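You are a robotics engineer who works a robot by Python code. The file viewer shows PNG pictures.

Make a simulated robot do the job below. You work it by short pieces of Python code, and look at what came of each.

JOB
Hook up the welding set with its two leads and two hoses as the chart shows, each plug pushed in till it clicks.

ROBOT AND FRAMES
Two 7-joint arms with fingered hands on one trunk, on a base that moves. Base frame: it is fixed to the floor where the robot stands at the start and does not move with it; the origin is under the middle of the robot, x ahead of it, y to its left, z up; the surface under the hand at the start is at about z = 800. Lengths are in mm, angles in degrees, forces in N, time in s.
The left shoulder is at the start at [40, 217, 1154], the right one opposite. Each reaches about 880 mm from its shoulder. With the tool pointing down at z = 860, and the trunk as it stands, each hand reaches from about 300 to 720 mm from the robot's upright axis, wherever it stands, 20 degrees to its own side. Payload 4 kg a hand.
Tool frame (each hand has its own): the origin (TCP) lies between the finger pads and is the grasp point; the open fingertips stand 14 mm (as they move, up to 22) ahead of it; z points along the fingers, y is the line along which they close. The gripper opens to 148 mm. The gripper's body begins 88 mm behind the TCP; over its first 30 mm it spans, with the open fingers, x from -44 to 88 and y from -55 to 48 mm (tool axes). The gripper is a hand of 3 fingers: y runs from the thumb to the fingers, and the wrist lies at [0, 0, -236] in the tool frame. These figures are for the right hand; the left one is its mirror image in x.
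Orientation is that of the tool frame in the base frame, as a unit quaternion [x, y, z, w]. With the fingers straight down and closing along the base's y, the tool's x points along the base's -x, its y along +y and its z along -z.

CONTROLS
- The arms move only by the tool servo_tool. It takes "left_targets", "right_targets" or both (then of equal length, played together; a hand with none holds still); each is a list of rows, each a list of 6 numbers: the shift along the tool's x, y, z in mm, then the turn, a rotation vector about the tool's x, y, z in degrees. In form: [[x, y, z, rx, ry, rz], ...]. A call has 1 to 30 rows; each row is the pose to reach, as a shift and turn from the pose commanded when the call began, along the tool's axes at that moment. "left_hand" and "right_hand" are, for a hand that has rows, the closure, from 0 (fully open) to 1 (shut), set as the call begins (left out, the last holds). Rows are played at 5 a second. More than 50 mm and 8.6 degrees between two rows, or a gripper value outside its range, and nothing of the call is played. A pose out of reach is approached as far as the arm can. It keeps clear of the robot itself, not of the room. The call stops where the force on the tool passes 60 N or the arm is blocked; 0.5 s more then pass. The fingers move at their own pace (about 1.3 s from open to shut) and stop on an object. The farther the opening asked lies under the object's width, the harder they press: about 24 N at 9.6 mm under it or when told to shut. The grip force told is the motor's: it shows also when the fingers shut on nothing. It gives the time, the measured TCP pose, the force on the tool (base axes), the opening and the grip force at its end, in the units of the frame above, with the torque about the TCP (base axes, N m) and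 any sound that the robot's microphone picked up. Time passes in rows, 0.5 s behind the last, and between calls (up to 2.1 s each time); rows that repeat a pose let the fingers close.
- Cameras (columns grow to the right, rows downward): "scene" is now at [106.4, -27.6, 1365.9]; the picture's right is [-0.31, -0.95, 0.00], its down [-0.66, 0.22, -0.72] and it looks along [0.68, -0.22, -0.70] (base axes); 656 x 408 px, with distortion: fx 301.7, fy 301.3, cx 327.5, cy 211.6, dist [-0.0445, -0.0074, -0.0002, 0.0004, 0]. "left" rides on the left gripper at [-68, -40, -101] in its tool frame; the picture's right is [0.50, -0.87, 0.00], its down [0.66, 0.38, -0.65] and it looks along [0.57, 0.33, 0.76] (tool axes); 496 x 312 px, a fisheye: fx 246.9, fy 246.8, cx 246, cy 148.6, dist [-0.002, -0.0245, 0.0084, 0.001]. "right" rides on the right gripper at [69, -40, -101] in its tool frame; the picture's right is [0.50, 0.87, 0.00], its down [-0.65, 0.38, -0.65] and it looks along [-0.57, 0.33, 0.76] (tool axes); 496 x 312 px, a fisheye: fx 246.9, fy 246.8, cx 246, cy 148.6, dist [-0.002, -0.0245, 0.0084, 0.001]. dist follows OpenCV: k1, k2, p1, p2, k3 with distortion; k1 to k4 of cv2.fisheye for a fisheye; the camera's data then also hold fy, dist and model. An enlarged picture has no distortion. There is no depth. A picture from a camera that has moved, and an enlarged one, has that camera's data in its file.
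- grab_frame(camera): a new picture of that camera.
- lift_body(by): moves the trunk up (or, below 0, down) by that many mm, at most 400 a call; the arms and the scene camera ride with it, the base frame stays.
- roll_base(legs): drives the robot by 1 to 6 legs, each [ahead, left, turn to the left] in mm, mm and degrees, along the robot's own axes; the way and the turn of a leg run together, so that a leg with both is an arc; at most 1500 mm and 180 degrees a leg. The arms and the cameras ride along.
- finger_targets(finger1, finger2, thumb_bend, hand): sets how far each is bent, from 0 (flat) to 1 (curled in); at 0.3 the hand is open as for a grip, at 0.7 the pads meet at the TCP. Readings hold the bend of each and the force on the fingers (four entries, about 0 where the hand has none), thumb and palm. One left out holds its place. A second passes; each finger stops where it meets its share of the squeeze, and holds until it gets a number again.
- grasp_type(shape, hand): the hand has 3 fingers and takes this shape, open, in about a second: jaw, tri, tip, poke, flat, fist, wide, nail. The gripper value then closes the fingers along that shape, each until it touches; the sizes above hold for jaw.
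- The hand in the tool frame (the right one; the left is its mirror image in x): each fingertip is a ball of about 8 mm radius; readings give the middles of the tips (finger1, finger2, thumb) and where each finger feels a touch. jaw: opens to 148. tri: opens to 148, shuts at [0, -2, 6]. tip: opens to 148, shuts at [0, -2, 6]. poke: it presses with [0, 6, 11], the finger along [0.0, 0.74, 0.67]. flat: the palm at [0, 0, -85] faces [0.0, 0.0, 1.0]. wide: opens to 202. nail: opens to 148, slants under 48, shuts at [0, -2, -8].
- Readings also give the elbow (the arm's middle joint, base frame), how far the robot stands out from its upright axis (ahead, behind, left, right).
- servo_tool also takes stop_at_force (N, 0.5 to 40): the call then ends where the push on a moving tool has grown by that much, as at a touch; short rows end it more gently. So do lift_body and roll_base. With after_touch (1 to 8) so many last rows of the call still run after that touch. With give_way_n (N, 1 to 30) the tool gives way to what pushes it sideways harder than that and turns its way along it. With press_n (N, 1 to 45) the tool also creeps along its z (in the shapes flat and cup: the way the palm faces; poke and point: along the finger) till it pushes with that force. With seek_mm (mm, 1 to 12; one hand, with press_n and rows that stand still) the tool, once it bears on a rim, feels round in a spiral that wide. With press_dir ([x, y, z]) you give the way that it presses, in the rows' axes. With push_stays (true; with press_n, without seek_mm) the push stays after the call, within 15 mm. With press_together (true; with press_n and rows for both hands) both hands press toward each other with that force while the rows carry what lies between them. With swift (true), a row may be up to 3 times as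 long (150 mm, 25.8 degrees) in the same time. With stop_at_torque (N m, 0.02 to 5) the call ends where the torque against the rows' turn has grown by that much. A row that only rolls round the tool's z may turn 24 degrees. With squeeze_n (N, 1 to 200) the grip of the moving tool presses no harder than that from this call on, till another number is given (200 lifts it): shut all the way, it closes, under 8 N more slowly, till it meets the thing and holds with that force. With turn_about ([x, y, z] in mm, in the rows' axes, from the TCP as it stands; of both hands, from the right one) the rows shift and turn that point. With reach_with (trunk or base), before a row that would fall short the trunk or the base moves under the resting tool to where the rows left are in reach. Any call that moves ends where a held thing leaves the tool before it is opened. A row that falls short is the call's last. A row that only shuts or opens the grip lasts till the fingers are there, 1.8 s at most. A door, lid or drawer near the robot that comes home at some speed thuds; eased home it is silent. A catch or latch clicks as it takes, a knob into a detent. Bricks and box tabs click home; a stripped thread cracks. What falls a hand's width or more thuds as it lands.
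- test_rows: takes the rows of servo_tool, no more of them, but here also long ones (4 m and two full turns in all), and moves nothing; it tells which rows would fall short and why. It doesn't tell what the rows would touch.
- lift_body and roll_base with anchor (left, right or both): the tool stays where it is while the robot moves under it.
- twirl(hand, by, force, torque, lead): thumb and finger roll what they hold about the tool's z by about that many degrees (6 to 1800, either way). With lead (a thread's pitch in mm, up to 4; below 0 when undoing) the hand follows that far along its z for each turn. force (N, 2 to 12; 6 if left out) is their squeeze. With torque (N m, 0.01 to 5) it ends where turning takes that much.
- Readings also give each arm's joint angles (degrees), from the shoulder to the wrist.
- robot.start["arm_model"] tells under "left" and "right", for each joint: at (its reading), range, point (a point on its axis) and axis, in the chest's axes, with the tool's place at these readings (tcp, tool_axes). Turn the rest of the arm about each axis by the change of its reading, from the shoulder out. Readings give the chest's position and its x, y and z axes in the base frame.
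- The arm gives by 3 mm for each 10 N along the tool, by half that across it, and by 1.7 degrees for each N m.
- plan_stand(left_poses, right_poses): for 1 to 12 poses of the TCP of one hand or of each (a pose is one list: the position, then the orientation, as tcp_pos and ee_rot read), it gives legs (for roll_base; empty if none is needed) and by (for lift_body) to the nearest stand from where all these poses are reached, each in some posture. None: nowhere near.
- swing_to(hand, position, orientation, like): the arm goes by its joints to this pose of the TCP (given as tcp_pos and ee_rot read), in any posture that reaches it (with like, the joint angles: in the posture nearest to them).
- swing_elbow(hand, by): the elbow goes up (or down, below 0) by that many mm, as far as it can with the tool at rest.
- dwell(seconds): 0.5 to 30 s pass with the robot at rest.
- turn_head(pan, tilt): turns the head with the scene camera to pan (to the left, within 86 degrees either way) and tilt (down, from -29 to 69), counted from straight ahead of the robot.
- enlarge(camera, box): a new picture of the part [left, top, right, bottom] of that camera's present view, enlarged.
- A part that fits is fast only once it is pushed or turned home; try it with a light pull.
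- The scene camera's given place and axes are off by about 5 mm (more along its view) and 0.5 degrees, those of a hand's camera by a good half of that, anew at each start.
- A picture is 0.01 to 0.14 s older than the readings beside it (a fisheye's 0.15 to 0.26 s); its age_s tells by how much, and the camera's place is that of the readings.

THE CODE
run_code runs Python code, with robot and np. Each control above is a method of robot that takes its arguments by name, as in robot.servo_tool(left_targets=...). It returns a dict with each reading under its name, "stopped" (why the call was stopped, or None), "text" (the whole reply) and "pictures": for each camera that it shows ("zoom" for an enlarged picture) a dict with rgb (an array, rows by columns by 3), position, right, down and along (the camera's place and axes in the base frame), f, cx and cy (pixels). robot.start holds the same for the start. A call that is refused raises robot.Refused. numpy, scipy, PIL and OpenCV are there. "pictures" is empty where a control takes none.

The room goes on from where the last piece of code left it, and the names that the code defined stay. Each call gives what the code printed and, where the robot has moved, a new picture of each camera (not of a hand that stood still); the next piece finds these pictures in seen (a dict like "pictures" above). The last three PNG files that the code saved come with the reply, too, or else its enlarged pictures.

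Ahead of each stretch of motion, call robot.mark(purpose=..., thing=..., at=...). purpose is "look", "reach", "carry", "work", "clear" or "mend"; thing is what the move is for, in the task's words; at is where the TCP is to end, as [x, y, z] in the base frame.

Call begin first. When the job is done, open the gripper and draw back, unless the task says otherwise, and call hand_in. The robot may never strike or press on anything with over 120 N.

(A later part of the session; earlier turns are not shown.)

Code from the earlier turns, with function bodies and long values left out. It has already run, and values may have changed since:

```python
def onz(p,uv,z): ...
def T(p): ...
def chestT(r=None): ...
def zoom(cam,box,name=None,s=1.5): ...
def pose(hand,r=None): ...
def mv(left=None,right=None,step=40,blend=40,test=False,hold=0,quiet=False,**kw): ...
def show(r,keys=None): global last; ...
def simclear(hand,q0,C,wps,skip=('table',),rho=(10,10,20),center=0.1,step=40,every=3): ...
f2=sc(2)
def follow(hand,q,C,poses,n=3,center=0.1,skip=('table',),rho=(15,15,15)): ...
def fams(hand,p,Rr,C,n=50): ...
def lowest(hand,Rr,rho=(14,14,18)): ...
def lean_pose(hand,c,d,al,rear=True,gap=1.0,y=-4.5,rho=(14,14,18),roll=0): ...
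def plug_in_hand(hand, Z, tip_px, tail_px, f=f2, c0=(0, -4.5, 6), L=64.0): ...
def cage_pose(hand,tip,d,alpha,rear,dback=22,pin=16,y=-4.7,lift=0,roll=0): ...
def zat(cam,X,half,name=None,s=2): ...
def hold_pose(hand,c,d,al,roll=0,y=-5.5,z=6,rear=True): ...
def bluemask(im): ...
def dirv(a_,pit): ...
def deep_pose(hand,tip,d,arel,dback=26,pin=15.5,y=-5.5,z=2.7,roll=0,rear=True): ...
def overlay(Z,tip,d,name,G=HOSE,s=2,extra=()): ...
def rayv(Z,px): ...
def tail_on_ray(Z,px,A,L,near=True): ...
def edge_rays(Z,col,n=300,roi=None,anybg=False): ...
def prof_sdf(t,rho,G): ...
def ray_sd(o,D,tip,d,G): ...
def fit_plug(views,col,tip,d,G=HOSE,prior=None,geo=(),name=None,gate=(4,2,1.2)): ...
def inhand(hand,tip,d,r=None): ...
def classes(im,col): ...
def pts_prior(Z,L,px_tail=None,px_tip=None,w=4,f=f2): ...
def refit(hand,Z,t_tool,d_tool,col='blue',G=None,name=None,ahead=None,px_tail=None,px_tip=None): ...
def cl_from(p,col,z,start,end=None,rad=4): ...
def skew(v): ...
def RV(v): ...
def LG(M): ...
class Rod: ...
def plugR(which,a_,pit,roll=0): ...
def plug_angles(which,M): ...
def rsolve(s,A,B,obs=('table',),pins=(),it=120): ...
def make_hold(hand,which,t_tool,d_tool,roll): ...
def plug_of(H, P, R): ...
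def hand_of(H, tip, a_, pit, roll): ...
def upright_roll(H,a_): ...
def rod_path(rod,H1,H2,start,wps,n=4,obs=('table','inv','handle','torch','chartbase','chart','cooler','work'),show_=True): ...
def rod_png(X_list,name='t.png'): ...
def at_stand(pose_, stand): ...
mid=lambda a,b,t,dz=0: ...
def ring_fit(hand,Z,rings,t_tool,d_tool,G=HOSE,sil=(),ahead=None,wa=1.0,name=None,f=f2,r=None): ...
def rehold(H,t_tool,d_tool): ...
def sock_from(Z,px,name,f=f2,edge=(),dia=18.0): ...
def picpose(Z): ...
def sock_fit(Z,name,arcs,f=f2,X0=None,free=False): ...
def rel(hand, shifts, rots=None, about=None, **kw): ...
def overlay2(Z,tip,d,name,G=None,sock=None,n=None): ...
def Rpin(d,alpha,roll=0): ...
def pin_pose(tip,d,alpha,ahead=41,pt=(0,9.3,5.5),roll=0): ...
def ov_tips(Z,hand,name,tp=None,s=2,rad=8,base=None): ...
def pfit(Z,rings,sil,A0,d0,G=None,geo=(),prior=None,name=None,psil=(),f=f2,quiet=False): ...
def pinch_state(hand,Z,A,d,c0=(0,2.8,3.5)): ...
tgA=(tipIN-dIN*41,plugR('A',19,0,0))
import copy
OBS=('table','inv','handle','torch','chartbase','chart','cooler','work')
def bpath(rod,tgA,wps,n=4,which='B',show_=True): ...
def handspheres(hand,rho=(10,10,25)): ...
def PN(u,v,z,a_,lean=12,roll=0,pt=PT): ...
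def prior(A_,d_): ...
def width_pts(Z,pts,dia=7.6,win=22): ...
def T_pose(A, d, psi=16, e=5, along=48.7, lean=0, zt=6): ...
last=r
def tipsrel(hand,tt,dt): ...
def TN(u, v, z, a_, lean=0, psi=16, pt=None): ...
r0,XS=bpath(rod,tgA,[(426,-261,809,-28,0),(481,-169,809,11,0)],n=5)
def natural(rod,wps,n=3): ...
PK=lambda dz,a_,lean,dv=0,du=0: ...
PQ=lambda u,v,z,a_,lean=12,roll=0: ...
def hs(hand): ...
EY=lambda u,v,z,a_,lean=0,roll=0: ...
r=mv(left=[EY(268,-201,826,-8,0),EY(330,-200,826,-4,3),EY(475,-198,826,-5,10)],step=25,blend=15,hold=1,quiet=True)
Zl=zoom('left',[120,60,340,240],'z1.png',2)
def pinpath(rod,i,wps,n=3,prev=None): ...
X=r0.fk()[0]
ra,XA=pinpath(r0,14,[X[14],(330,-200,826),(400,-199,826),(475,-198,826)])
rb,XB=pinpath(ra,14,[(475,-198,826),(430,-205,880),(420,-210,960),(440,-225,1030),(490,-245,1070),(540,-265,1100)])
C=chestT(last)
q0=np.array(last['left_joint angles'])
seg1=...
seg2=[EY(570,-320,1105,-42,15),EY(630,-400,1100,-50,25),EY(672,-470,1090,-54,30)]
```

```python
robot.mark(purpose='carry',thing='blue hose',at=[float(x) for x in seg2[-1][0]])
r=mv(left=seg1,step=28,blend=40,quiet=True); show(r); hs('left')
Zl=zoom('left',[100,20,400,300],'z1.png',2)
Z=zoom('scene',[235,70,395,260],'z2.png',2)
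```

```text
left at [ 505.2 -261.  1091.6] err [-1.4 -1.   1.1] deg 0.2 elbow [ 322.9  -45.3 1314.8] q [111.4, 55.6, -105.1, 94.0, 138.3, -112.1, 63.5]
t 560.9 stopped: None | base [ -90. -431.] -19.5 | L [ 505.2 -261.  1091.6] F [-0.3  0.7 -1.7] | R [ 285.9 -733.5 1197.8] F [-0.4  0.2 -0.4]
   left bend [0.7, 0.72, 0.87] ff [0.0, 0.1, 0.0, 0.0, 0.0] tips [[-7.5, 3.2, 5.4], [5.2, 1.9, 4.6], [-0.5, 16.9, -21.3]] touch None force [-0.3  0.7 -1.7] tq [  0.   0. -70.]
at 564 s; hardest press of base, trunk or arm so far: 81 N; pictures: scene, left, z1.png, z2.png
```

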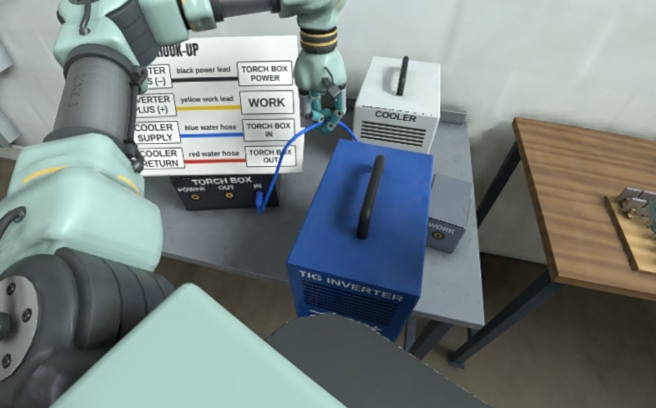

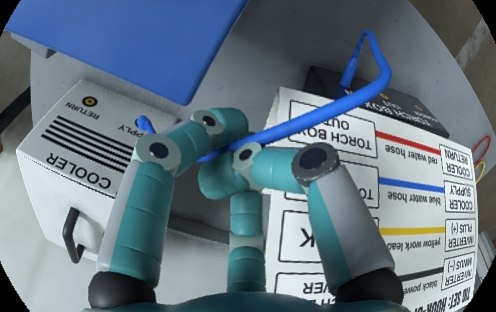

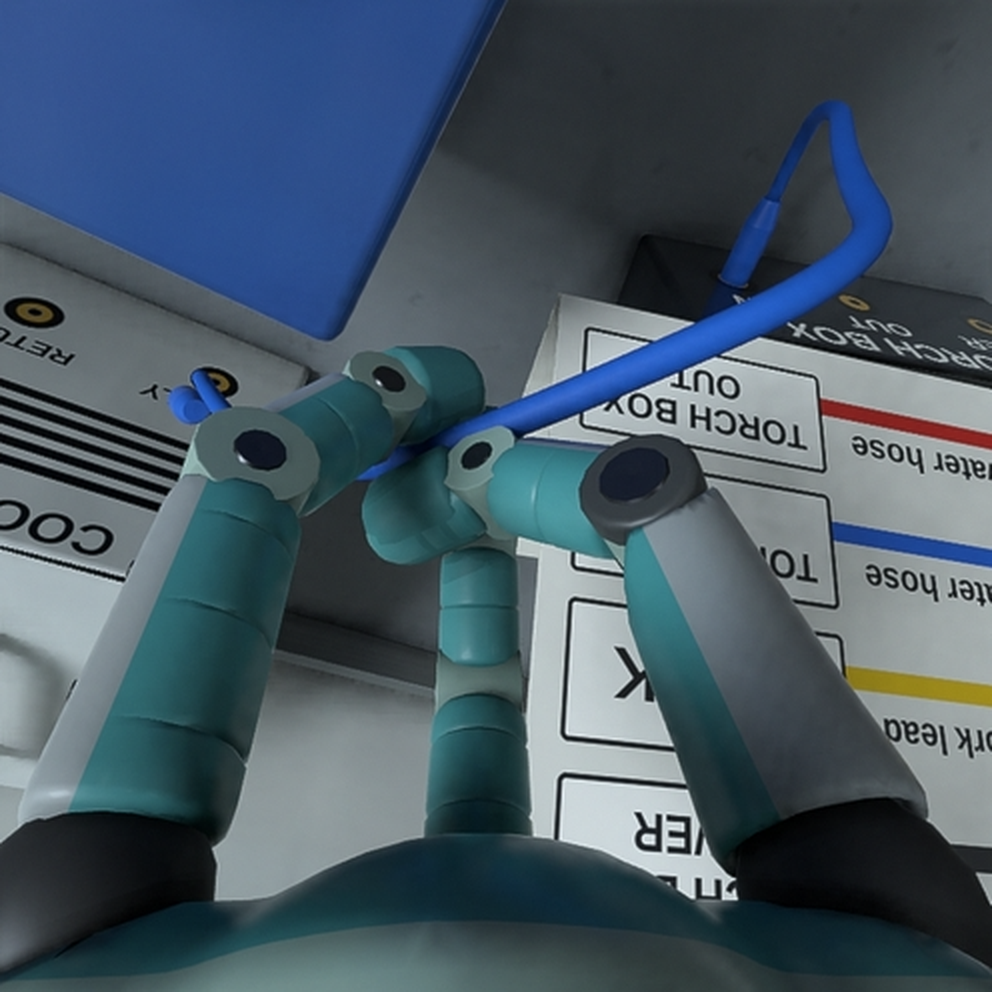

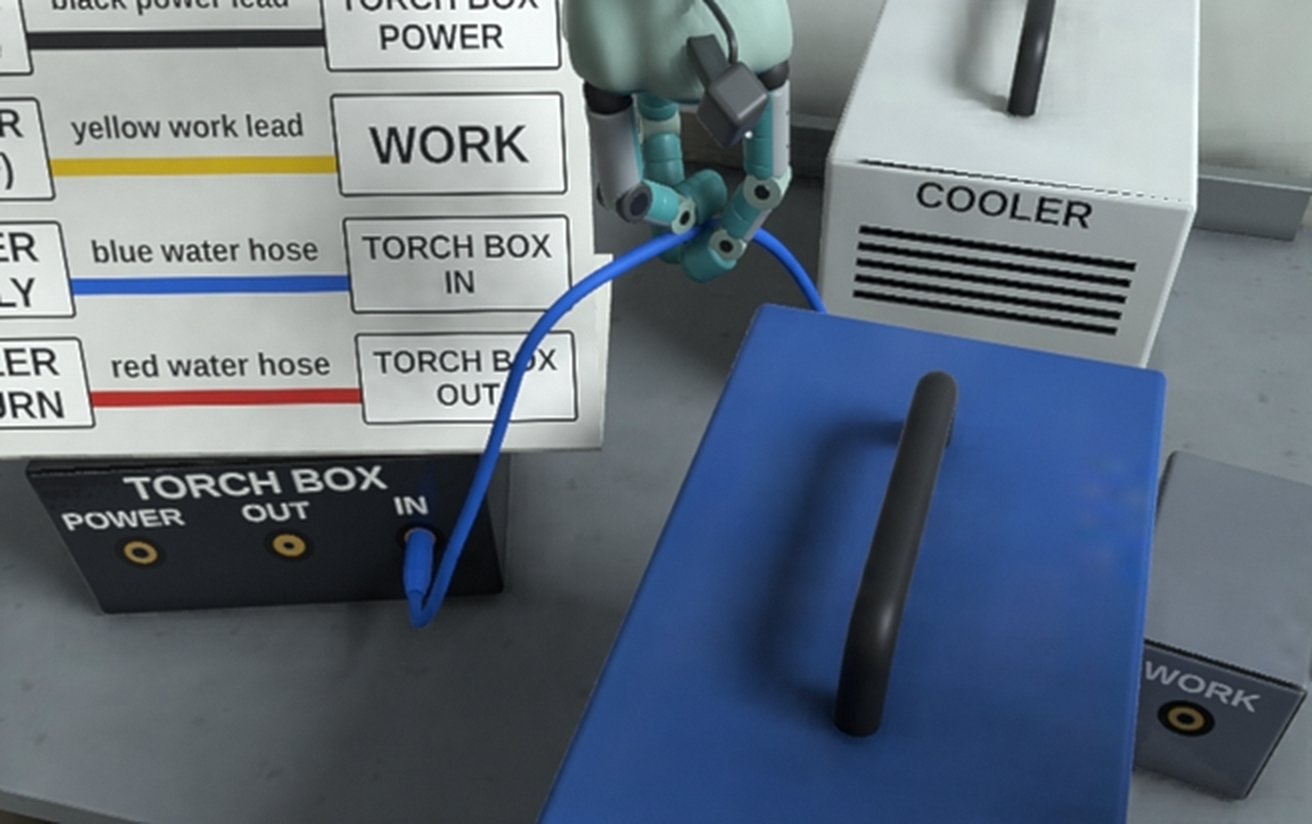

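```python
r=mv(left=[EY(570,-320,1105,-42,18),EY(600,-360,1103,-46,25)],step=15,blend=40,quiet=True,stop_at_force=6); show(r); hs('left')
Z=zoom('scene',[235,70,435,260],'z2.png',2)
```

```text
left at [ 553.5 -303.4 1098.7] err [-45.3  55.3   1.5] deg 13.5 elbow [ 330.   -51.3 1298.1] q [106.4, 54.9, -97.7, 92.0, 126.2, -99.0, 48.1]
t 570.5 stopped: stopped in row 6 (left hand): the held thing left the tool; the commanded pose is now the measured one | base [ -90. -431.] -19.5 | L [ 553.5 -303.4 1098.7] F [-1.   0.6 -2.6] | R [ 285.9 -733.4 1197.8] F [ 0.2 -0.3  0.3]
   left bend [0.71, 0.72, 0.89] ff [0.0, 0.0, 0.0, 0.1, 0.1] tips [[-6.2, 1.4, 4.8], [4.7, 1.3, 4.4], [0.9, 17.0, -19.7]] touch None force [-1.   0.6 -2.6] tq [-28.6  -9.  -50. ]
at 572 s; hardest press of base, trunk or arm so far: 81 N; pictures: scene, left, z2.png
```

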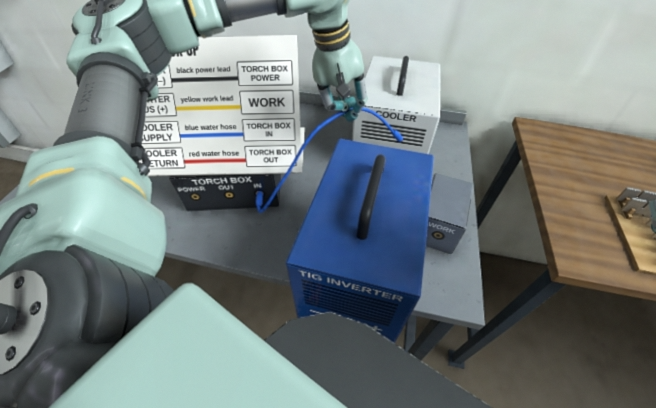

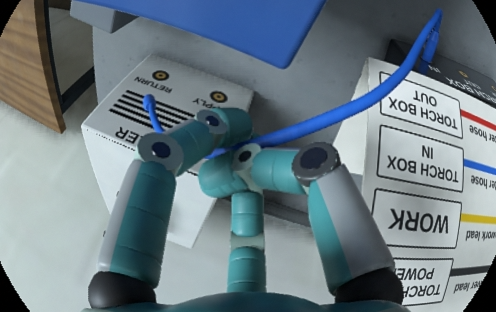

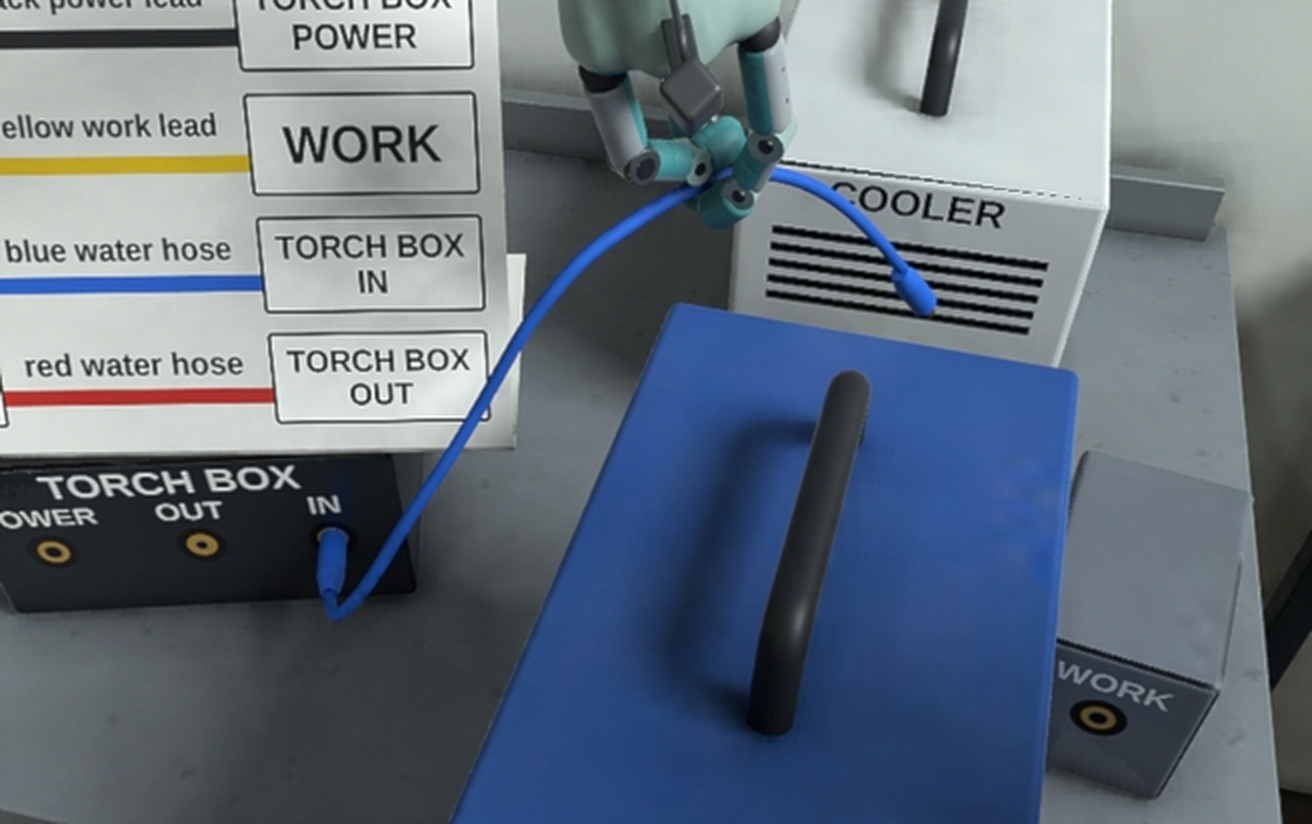

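```python
for k in range(3):
    r=mv(left=[EY(615,-385,1095,-49,28)],step=15,blend=40,quiet=True,stop_at_force=6); print(r['stopped'],T(np.array(r['left_contact_force'])))
    if not r['stopped'] or 'left the tool' not in r['stopped']: break
hs('left')
Z=zoom('scene',[235,70,475,260],'z2.png',2)
```

```text
left at [ 555.9 -307.7 1096.4] err [-58.2  76.2   7.3] deg 17.0 elbow [ 333.6  -53.8 1297.8] q [105.7, 54.5, -97.3, 91.6, 125.6, -98.3, 47.6]
stopped in row 2 (left hand): the held thing left the tool; the commanded pose is now the measured one [-1.9  1.6 -2.2]
left at [ 582.6 -340.1 1090. ] err [-31.4  43.8   0.9] deg 9.1 elbow [ 340.3  -68.6 1281. ] q [100.8, 52.4, -92.9, 89.0, 118.8, -90.1, 39.8]
stopped in row 5 (left hand): the force on the tool changed by as much as was asked; the commanded pose now lies on the row's line, as far along as the tool got [-3.   3.3 -3.9]
   left bend [0.72, 0.71, 0.86] ff [0.0, 0.0, 0.0, 0.0, 0.0] tips [[-6.1, -0.1, 3.8], [6.7, -0.9, 3.8], [0.2, 16.9, -21.3]] touch None force [-3.   3.3 -3.9] tq [-32.1 -31.1 -30. ]
at 581 s; hardest press of base, trunk or arm so far: 81 N; pictures: scene, left, z2.png
```

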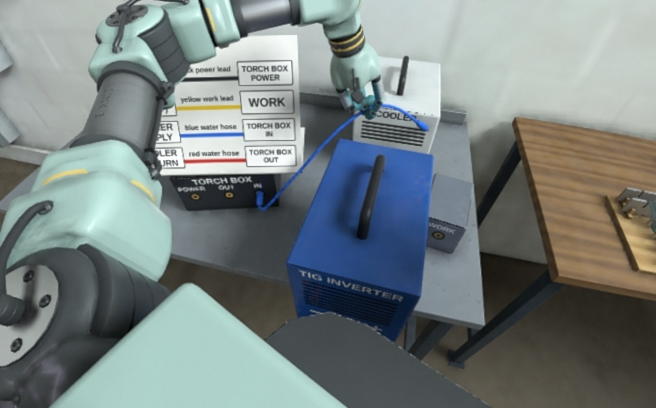

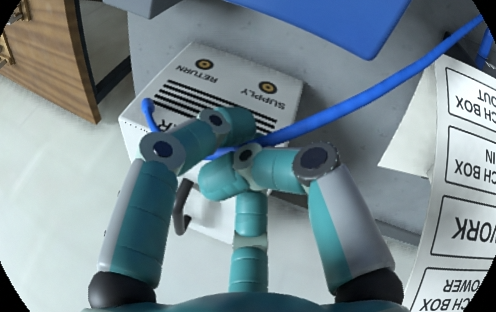

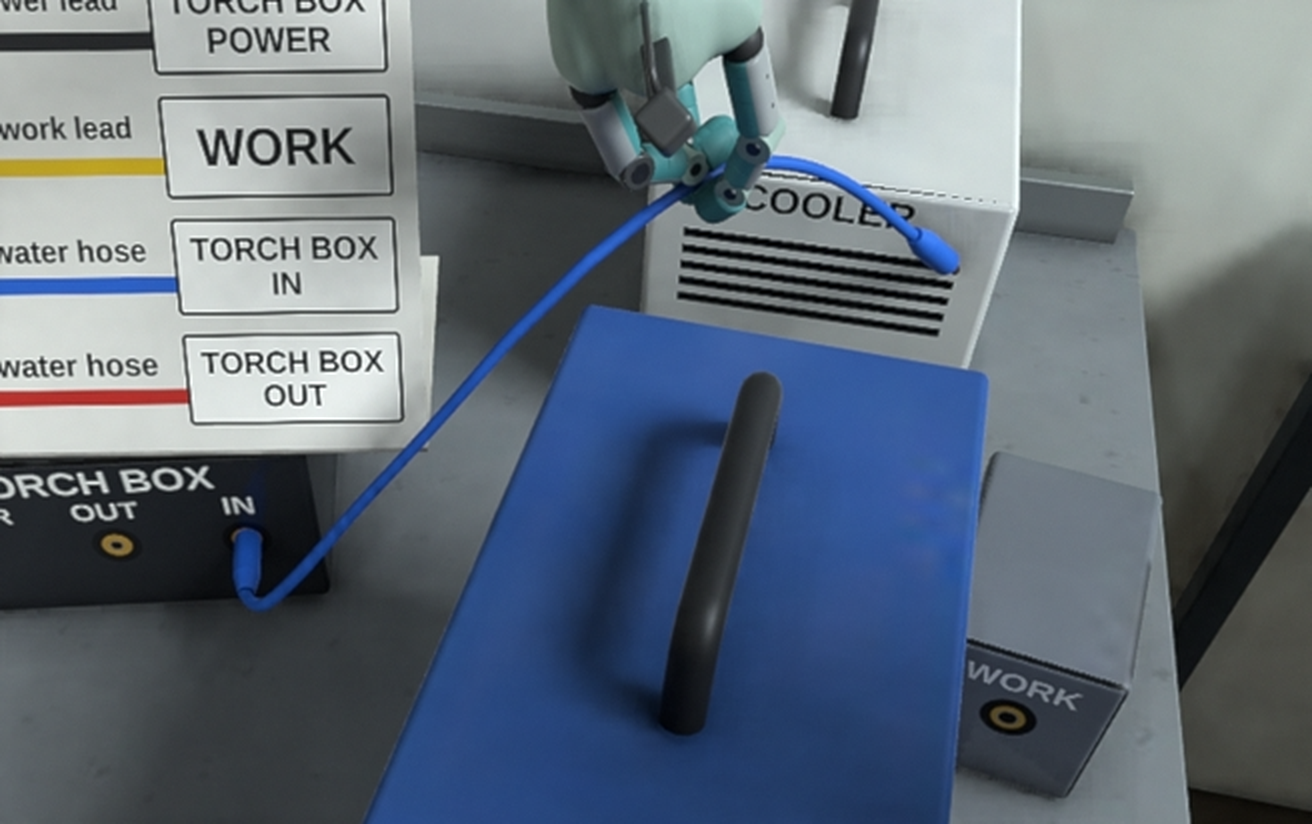

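```python
P,R=pose('left'); E0=P+R.apply([0,4,-4.5]); print(T(E0))
e=T(E0)
r=mv(left=[EY(e[0]-3,e[1]+3,e[2]-3,-52,36),EY(e[0],e[1],e[2],-54,46)],step=15,blend=10,hold=2,quiet=True); print(r['stopped']); hs('left')
Z=zoom('scene',[300,70,475,200],'z2.png',2)
```

```text
[ 584.2 -341.6 1095.6]
left at [ 582.6 -342.1 1090.8] err [-1.9 -0.1  1.2] deg 0.7 elbow [ 293.8    6.  1228.3] q [85.7, 66.5, -80.6, 101.7, 103.9, -57.2, 16.2]
None
   left bend [0.72, 0.72, 0.91] ff [0.0, 0.1, 0.0, 0.1, 0.1] tips [[-6.1, -0.1, 3.8], [6.7, -0.9, 3.8], [0.1, 17.9, -19.3]] touch None force [-3.   3.1 -3.3] tq [ 19.1   6.  -30. ]
at 584 s; hardest press of base, trunk or arm so far: 81 N; pictures: scene, left, z2.png
```

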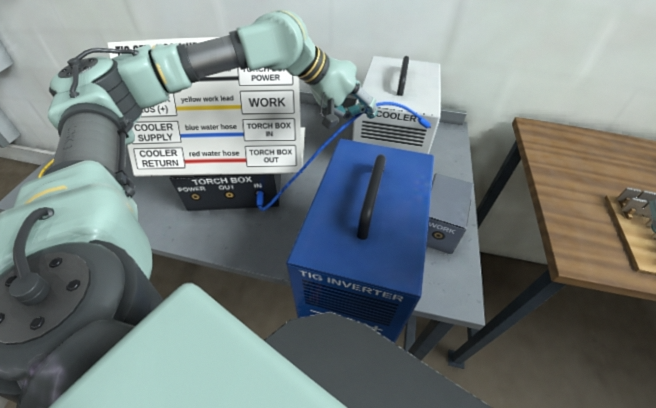

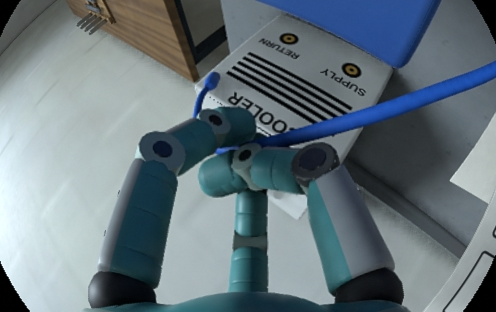

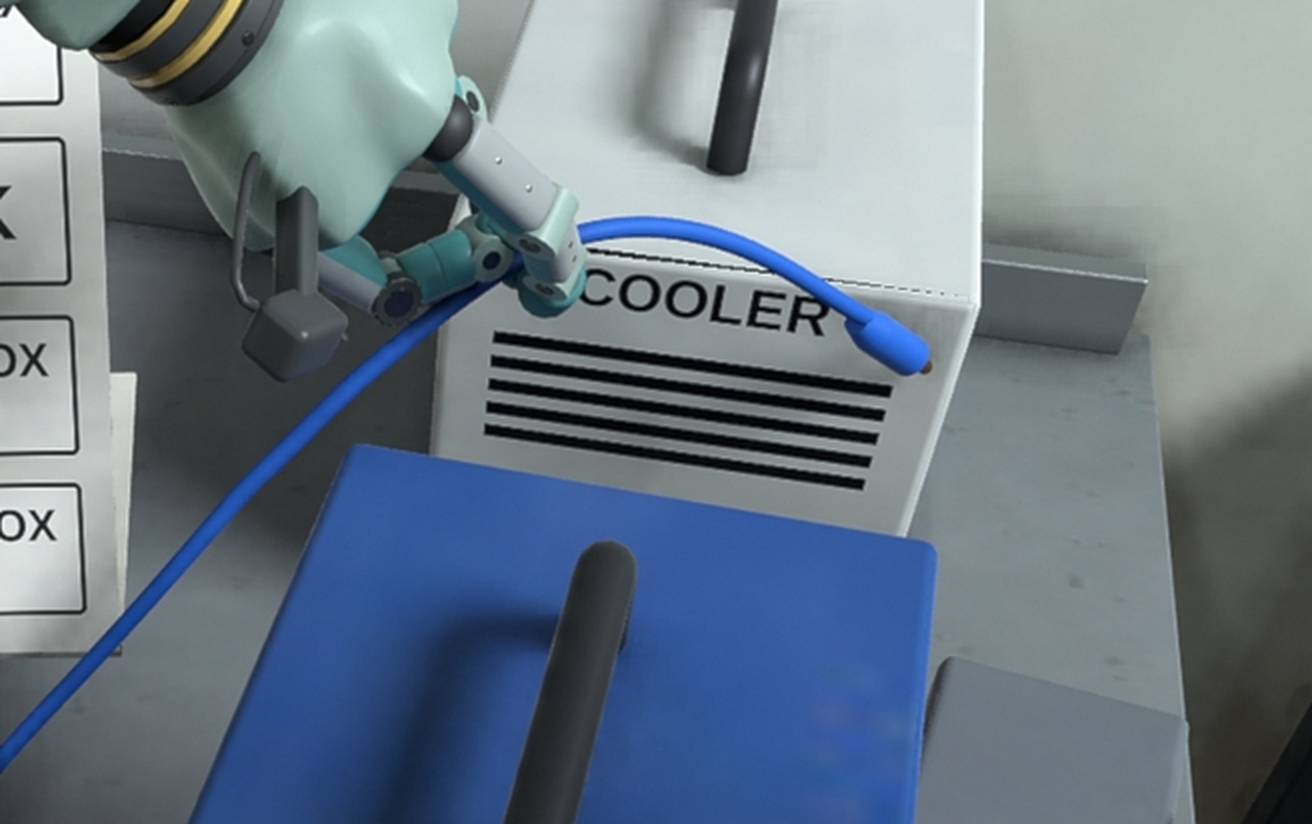

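```python
r=robot.finger_targets(thumb_bend=0.94,hand='left'); show(r); hs('left')
Zl=zoom('left',[170,90,330,220],'z1.png',2)
```

```text
t 588.5 stopped: None | base [ -90. -431.] -19.5 | L [ 582.7 -342.  1090.8] F [-2.8  3.7 -4.1] | R [ 285.9 -733.3 1197.8] F [ 0.7 -0.1 -0.1]
   left bend [0.72, 0.72, 0.95] ff [0.1, 0.0, 0.0, 0.0, 0.0] tips [[-6.1, -0.1, 3.8], [5.6, -0.1, 5.0], [-0.2, 24.0, -31.1]] touch None force [-2.8  3.7 -4.1] tq [  2.5 -41.2  20. ]
at 590 s; hardest press of base, trunk or arm so far: 81 N; pictures: scene, left, z1.png
```

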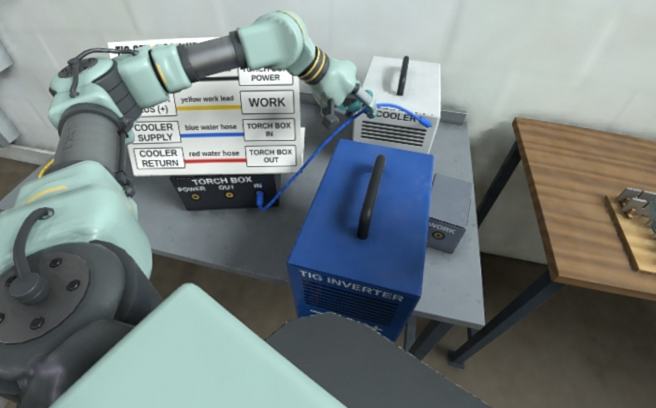

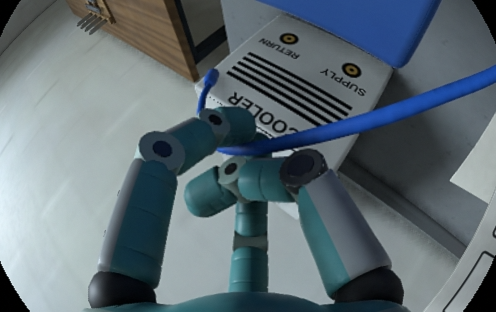

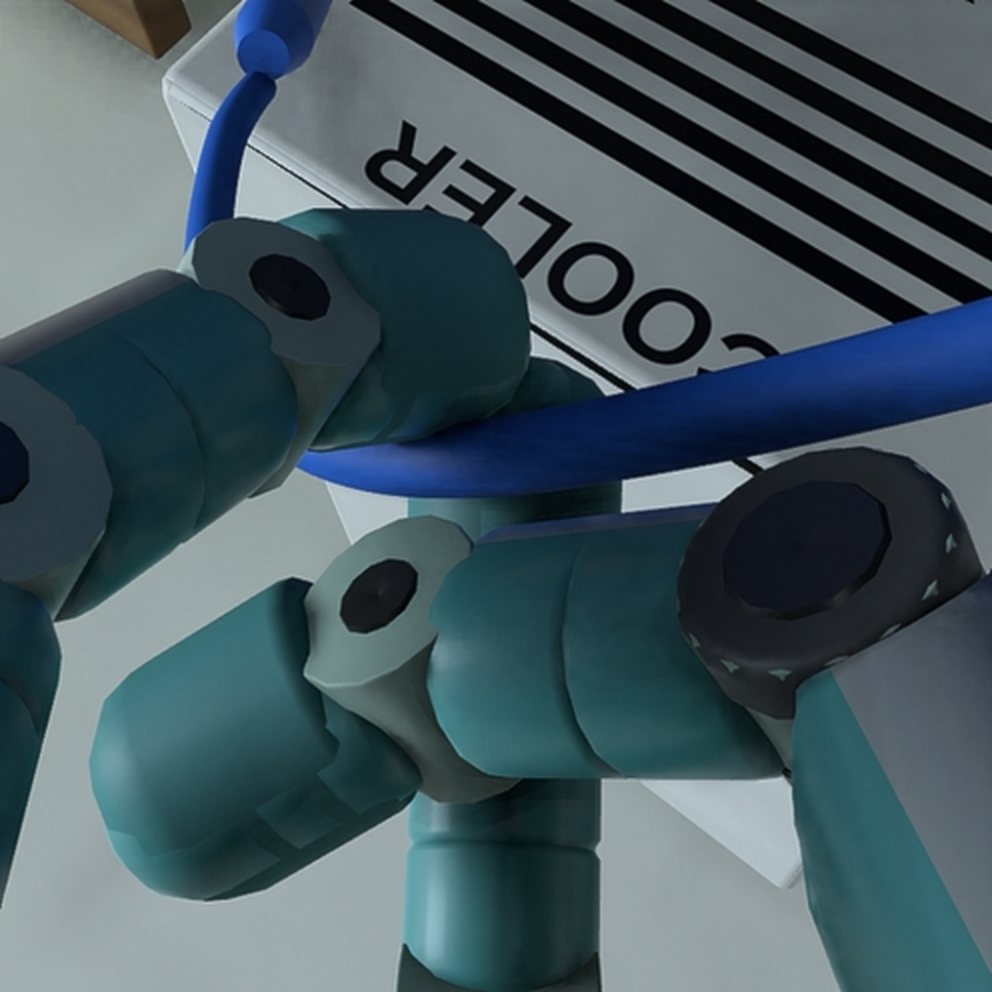

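```python
back=[EY(545,-298,1095,-40,20),EY(460,-250,1075,-18,-5),EY(425,-215,1035,-5,-10),EY(365,-203,975,-4,-10),EY(300,-200,905,-5,-6),EY(268,-200,840,-6,0),EY(266,-200,815,-6,0)]
C=chestT(last); q0=np.array(last['left_joint angles'])
q1=simclear('left',q0,C,back,rho=(8,8,-1),every=0)
robot.mark(purpose='mend',thing='blue hose',at=[float(x) for x in back[-1][0]])
r=mv(left=back,step=26,blend=40,quiet=True); show(r); hs('left')
Z=zoom('scene',[215,165,325,325],'z2.png',2)
```

```text
worst (9, 'inv', 'cam', 13)
left at [ 263.2 -199.4  814. ] err [1.2 0.2 3.5] deg 0.1 elbow [ 253.1   41.7 1191.5] q [74.4, 73.9, -120.8, 136.3, 71.7, -75.3, 108.3]
t 595.4 stopped: None | base [ -90. -431.] -19.5 | L [ 263.2 -199.4  814. ] F [-0.1 -0.7  0.4] | R [ 285.9 -733.6 1197.6] F [-0.4 -0.   0.1]
   left bend [0.71, 0.71, 0.96] ff [0.1, 0.1, 0.0, 0.0, 0.1] tips [[-6.4, 2.0, 5.1], [5.5, 2.6, 3.8], [0.0, 24.9, -32.9]] touch None force [-0.1 -0.7  0.4] tq [-6.  19.1 10. ]
at 595 s; hardest press of base, trunk or arm so far: 81 N; pictures: scene, left, z2.png
```

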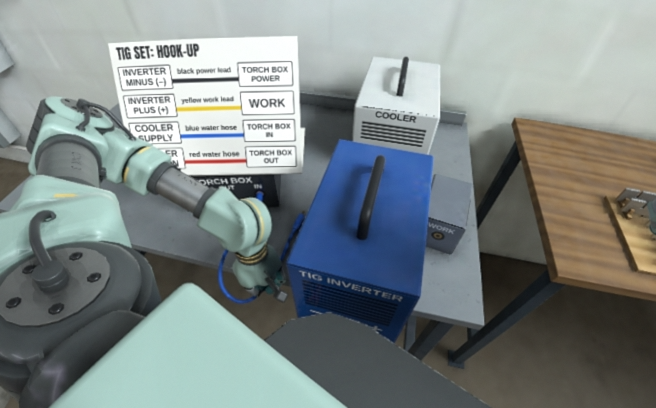

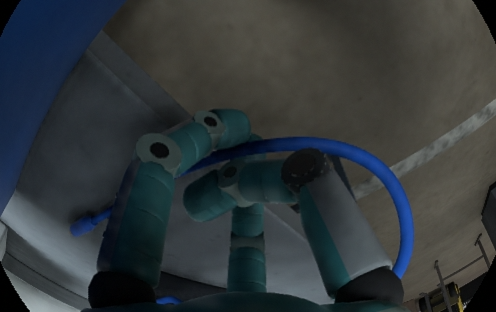

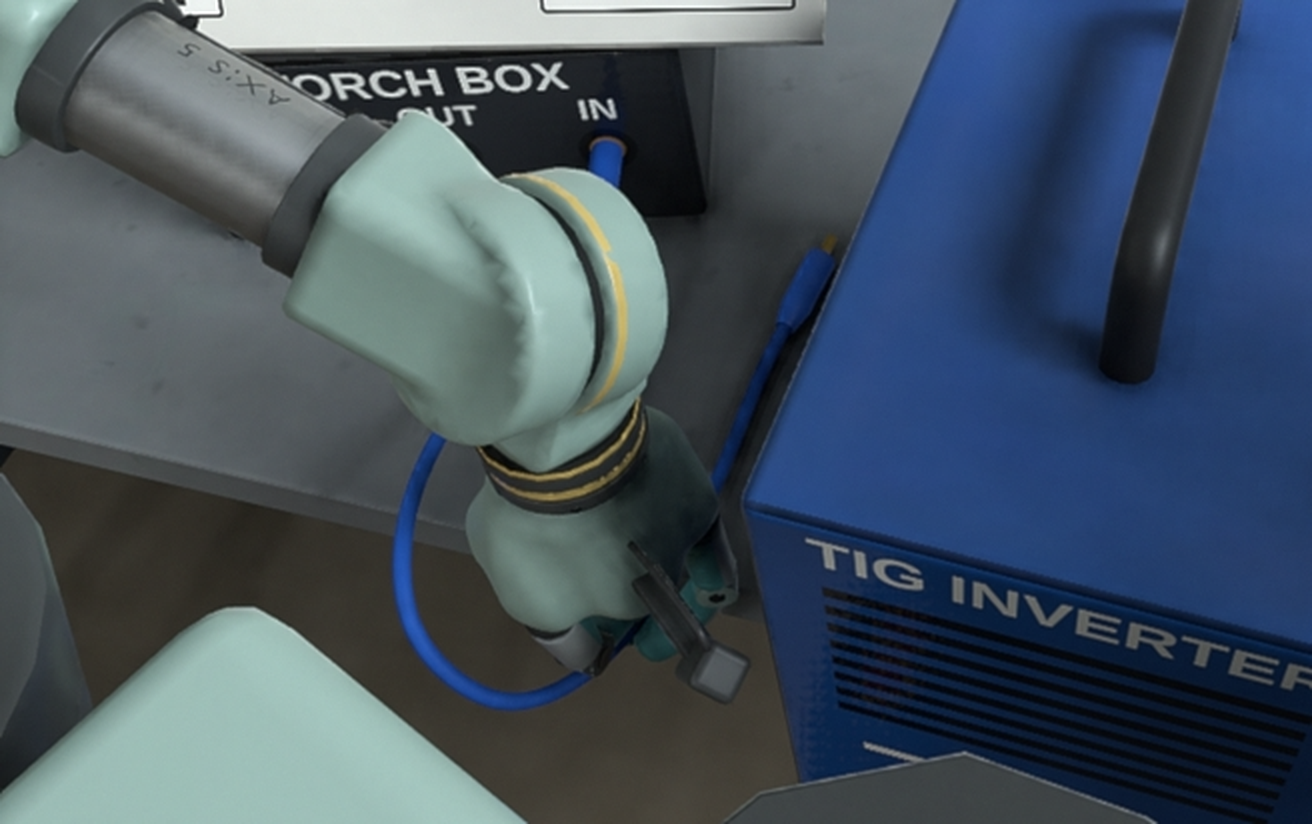

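```python
print(T(onz(Z,f2(832,240),812)),T(onz(Z,f2(787,328),807)))
r1,XN=natural(r0,[(481,-169,809),(440,-190,809),(400,-200,809),(360,-200,809),(325,-200,809),(310,-200,809),(310,-150,809),(310,-100,809),(310,-40,809),(310,20,809)])
for X in XN: print(X[X[:,0].argmin()].round(),X[:,2].min().round())
rod_png(XN[3:],'t.png')
```

```text
[ 502.5 -216.7  812. ] [ 444.1 -210.9  807. ]
[ 440. -190.  809.] az -11 pitch 1 hose az -10 pitch 1 f [ 0.2 -0.1 -0.2] zmax 860.0 ['table', 'torch']
[ 400. -200.  809.] az -28 pitch 1 hose az -27 pitch 2 f [ 0.3 -0.2 -0.1] zmax 860.0 ['table', 'torch']
[ 360. -200.  809.] az -44 pitch 2 hose az -43 pitch 2 f [ 0.2 -0.4 -0.1] zmax 860.0 ['table', 'torch']
[ 325. -200.  809.] az -62 pitch 2 hose az -61 pitch 4 f [ 0.1 -0.4 -0.1] zmax 860.0 ['table', 'torch']
[ 310. -200.  809.] az -66 pitch 5 hose az -65 pitch 7 f [ 0.1 -0.4 -0. ] zmax 860.0 ['table', 'torch']
[ 310. -150.  809.] az -65 pitch 4 hose az -66 pitch 5 f [ 0.  -0.6 -0.1] zmax 860.0 ['table', 'torch']
[ 310. -100.  809.] az -70 pitch 3 hose az -73 pitch 3 f [-0.1 -0.7 -0.2] zmax 860.0 ['table', 'torch']
[310. -40. 809.] az -83 pitch -8 hose az -85 pitch -13 f [-0.3 -0.7 -0.4] zmax 925.0 ['table', 'torch']
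[310.  20. 809.] az -121 pitch -10 hose az -121 pitch -23 f [-0.5 -0.4 -0. ] zmax 980.0 ['chart', 'table', 'torch']
[194. -84. 800.] 797.0
[199. -43. 799.] 797.0
[214. -17. 795.] 795.0
[234.  16. 787.] 787.0
[237.  -5. 782.] 782.0
[257.  24. 796.] 796.0
[280.  26. 804.] 804.0
[303.  34. 824.] 803.0
[289. -15. 802.] 802.0
at 595 s; hardest press of base, trunk or arm so far: 81 N; pictures: t.png
```

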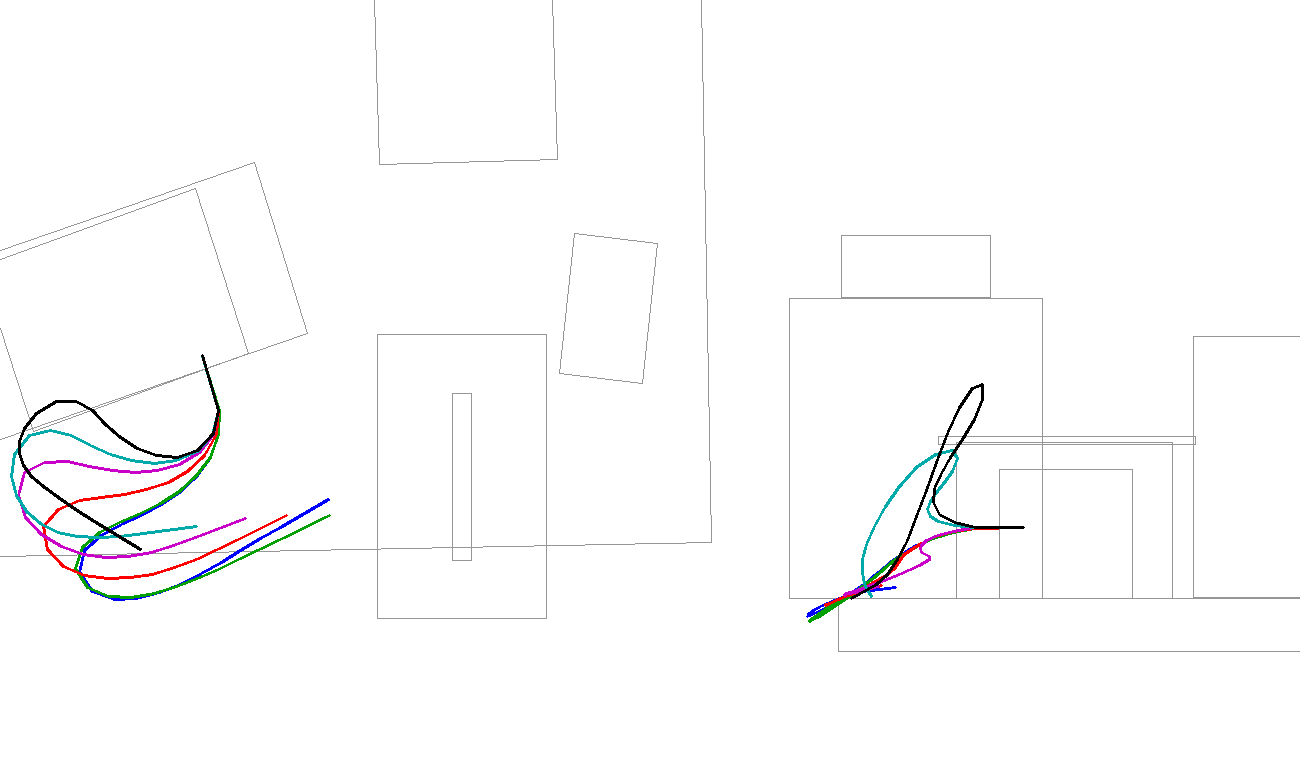

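```python
r1,XN=natural(r0,[(481,-169,809),(470,-185,850),(450,-160,900),(430,-90,900),(420,-40,880),(420,-33,862)])
r2,XC=bpath(r1,tgA,[(420,-33,862,30,0),(420,-33,862,19,0),(434,-29,862,19,0)])
rod_png([XN[-1],XC[-1]],'t.png')
robot.mark(purpose='mend',thing='blue hose plug',at=[float(x) for x in PN(470,-200,840,-8)[0]])
r=robot.finger_targets(finger1=0.62,finger2=0.62,thumb_bend=0.87,hand='left'); show(r)
r=mv(left=[PN(275,-198,845,-8,0),PN(380,-198,850,-8,6),PN(462,-198,848,-8,12)],step=40,hold=1,quiet=True); show(r); hs('left')
Zl=zoom('left',[160,60,310,190],'z1.png',2)
```

```text
[ 470. -185.  850.] az -0 pitch 14 hose az 2 pitch 14 f [ 0.   0.  -0.2] zmax 860.0 ['table', 'torch']
[ 450. -160.  900.] az 8 pitch 32 hose az 10 pitch 32 f [ 0.1 -0.  -0.2] zmax 921.0 ['table', 'torch']
[430. -90. 900.] az 32 pitch 32 hose az 34 pitch 31 f [ 0.1 -0.  -0.2] zmax 922.0 ['table', 'torch']
[420. -40. 880.] az 49 pitch 23 hose az 50 pitch 22 f [ 0.1 -0.  -0.2] zmax 896.0 ['table', 'torch']
[420. -33. 862.] az 51 pitch 17 hose az 52 pitch 17 f [ 0.1 -0.  -0.2] zmax 874.0 ['table', 'torch']
[420. -33. 862.  19.   0.] m(roll,pitch,yaw) [ -4. -19.  41.] f [ 0.5 -0.  -0.2] other 35.0 umin [ 209. -149.  783.] ['torch']
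[434. -29. 862.  19.   0.] m(roll,pitch,yaw) [ -3. -21.  36.] f [-1.9 -0.9 -0.3] other 35.0 umin [ 208. -138.  790.] ['torch']
t 596.8 stopped: None | base [ -90. -431.] -19.5 | L [ 263.1 -199.4  814.2] F [-0.1 -0.4 -0.9] | R [ 285.8 -733.6 1197.7] F [ 0.2  0.1 -0.6]
left at [ 458.4 -201.7  849.4] err [-0.  -4.2 -1.4] deg 0.6 elbow [ 277.9   20.8 1211.2] q [83.9, 69.1, -113.2, 111.9, 83.0, -69.0, 82.7]
t 598.8 stopped: None | base [ -90. -431.] -19.5 | L [ 458.4 -201.7  849.4] F [-0.  -0.9  0.2] | R [ 285.8 -733.6 1197.8] F [-0.6  0.5  0.7]
   left bend [0.62, 0.62, 0.87] ff [0.0, 0.0, 0.0, 0.1, 0.1] tips [[-20.1, 11.2, 5.9], [20.1, 10.9, 6.2], [0.2, 18.3, -17.6]] touch None force [-0.  -0.9  0.2] tq [ 21.6 -35.1 -20. ]
at 599 s; hardest press of base, trunk or arm so far: 81 N; pictures: scene, left, t.png, z1.png
```

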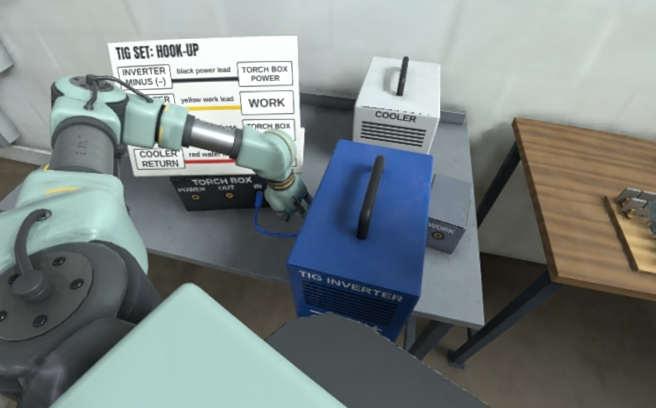

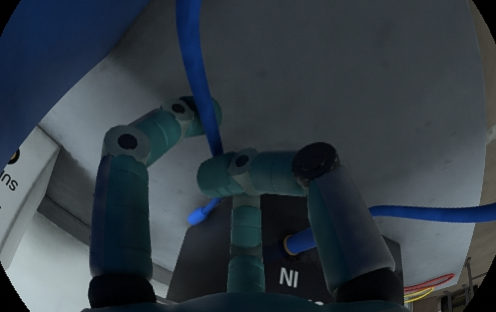

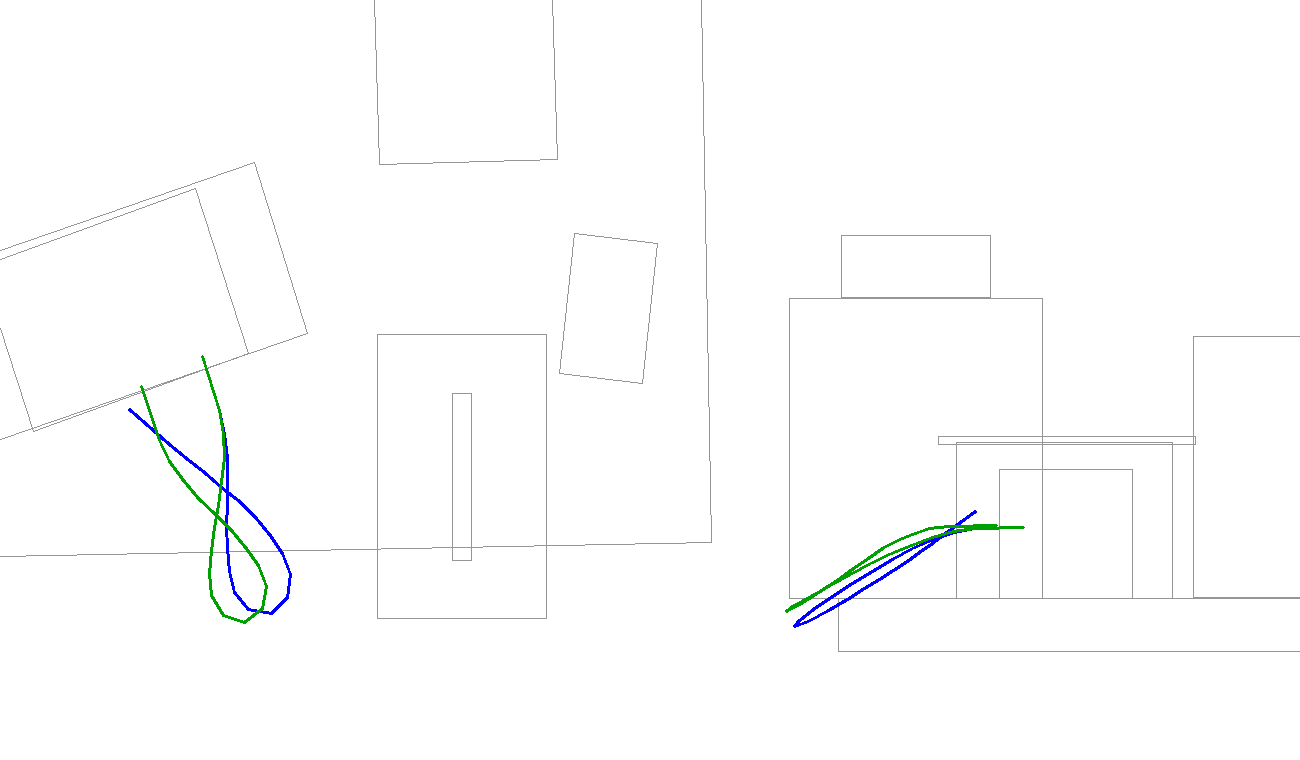

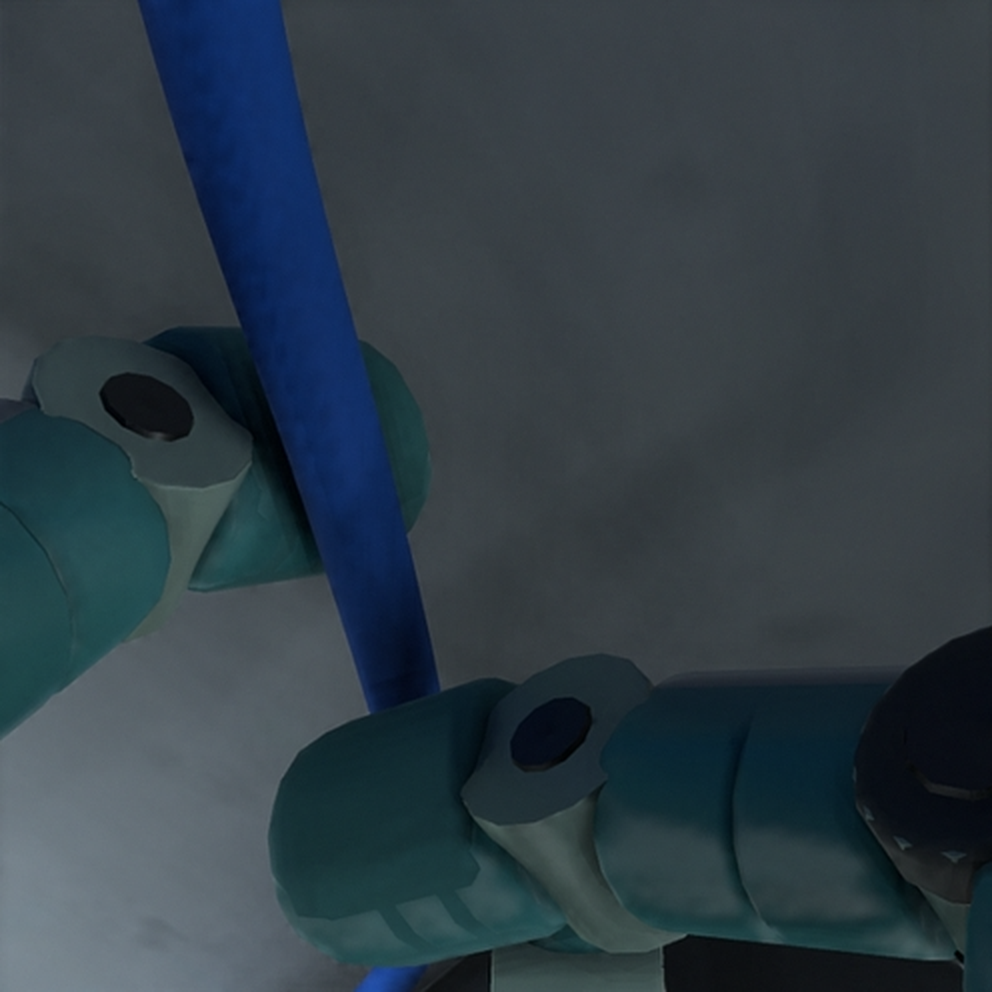

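```python
robot.mark(purpose='mend',thing='blue hose',at=[float(x) for x in EY(258,-192,800,-8,0)[0]])
r=mv(left=[EY(350,-195,845,-8,4),EY(260,-192,835,-8,0),EY(256,-190,798,-8,0)],step=32,blend=20,quiet=True); show(r)
Zl=zoom('left',[120,40,360,240],'z1.png',2)
```

```text
left at [ 253.4 -189.6  793.6] err [ 1.4 -0.1  0.1] deg 0.3 elbow [ 243.1   48.2 1182.1] q [72.2, 74.5, -123.2, 135.6, 66.0, -72.0, 106.4]
t 601.2 stopped: None | base [ -90. -431.] -19.5 | L [ 253.4 -189.6  793.6] F [0.2 0.1 0.1] | R [ 285.9 -733.5 1197.7] F [0.7 0.2 0.1]
at 601 s; hardest press of base, trunk or arm so far: 81 N; pictures: scene, left, z1.png
```

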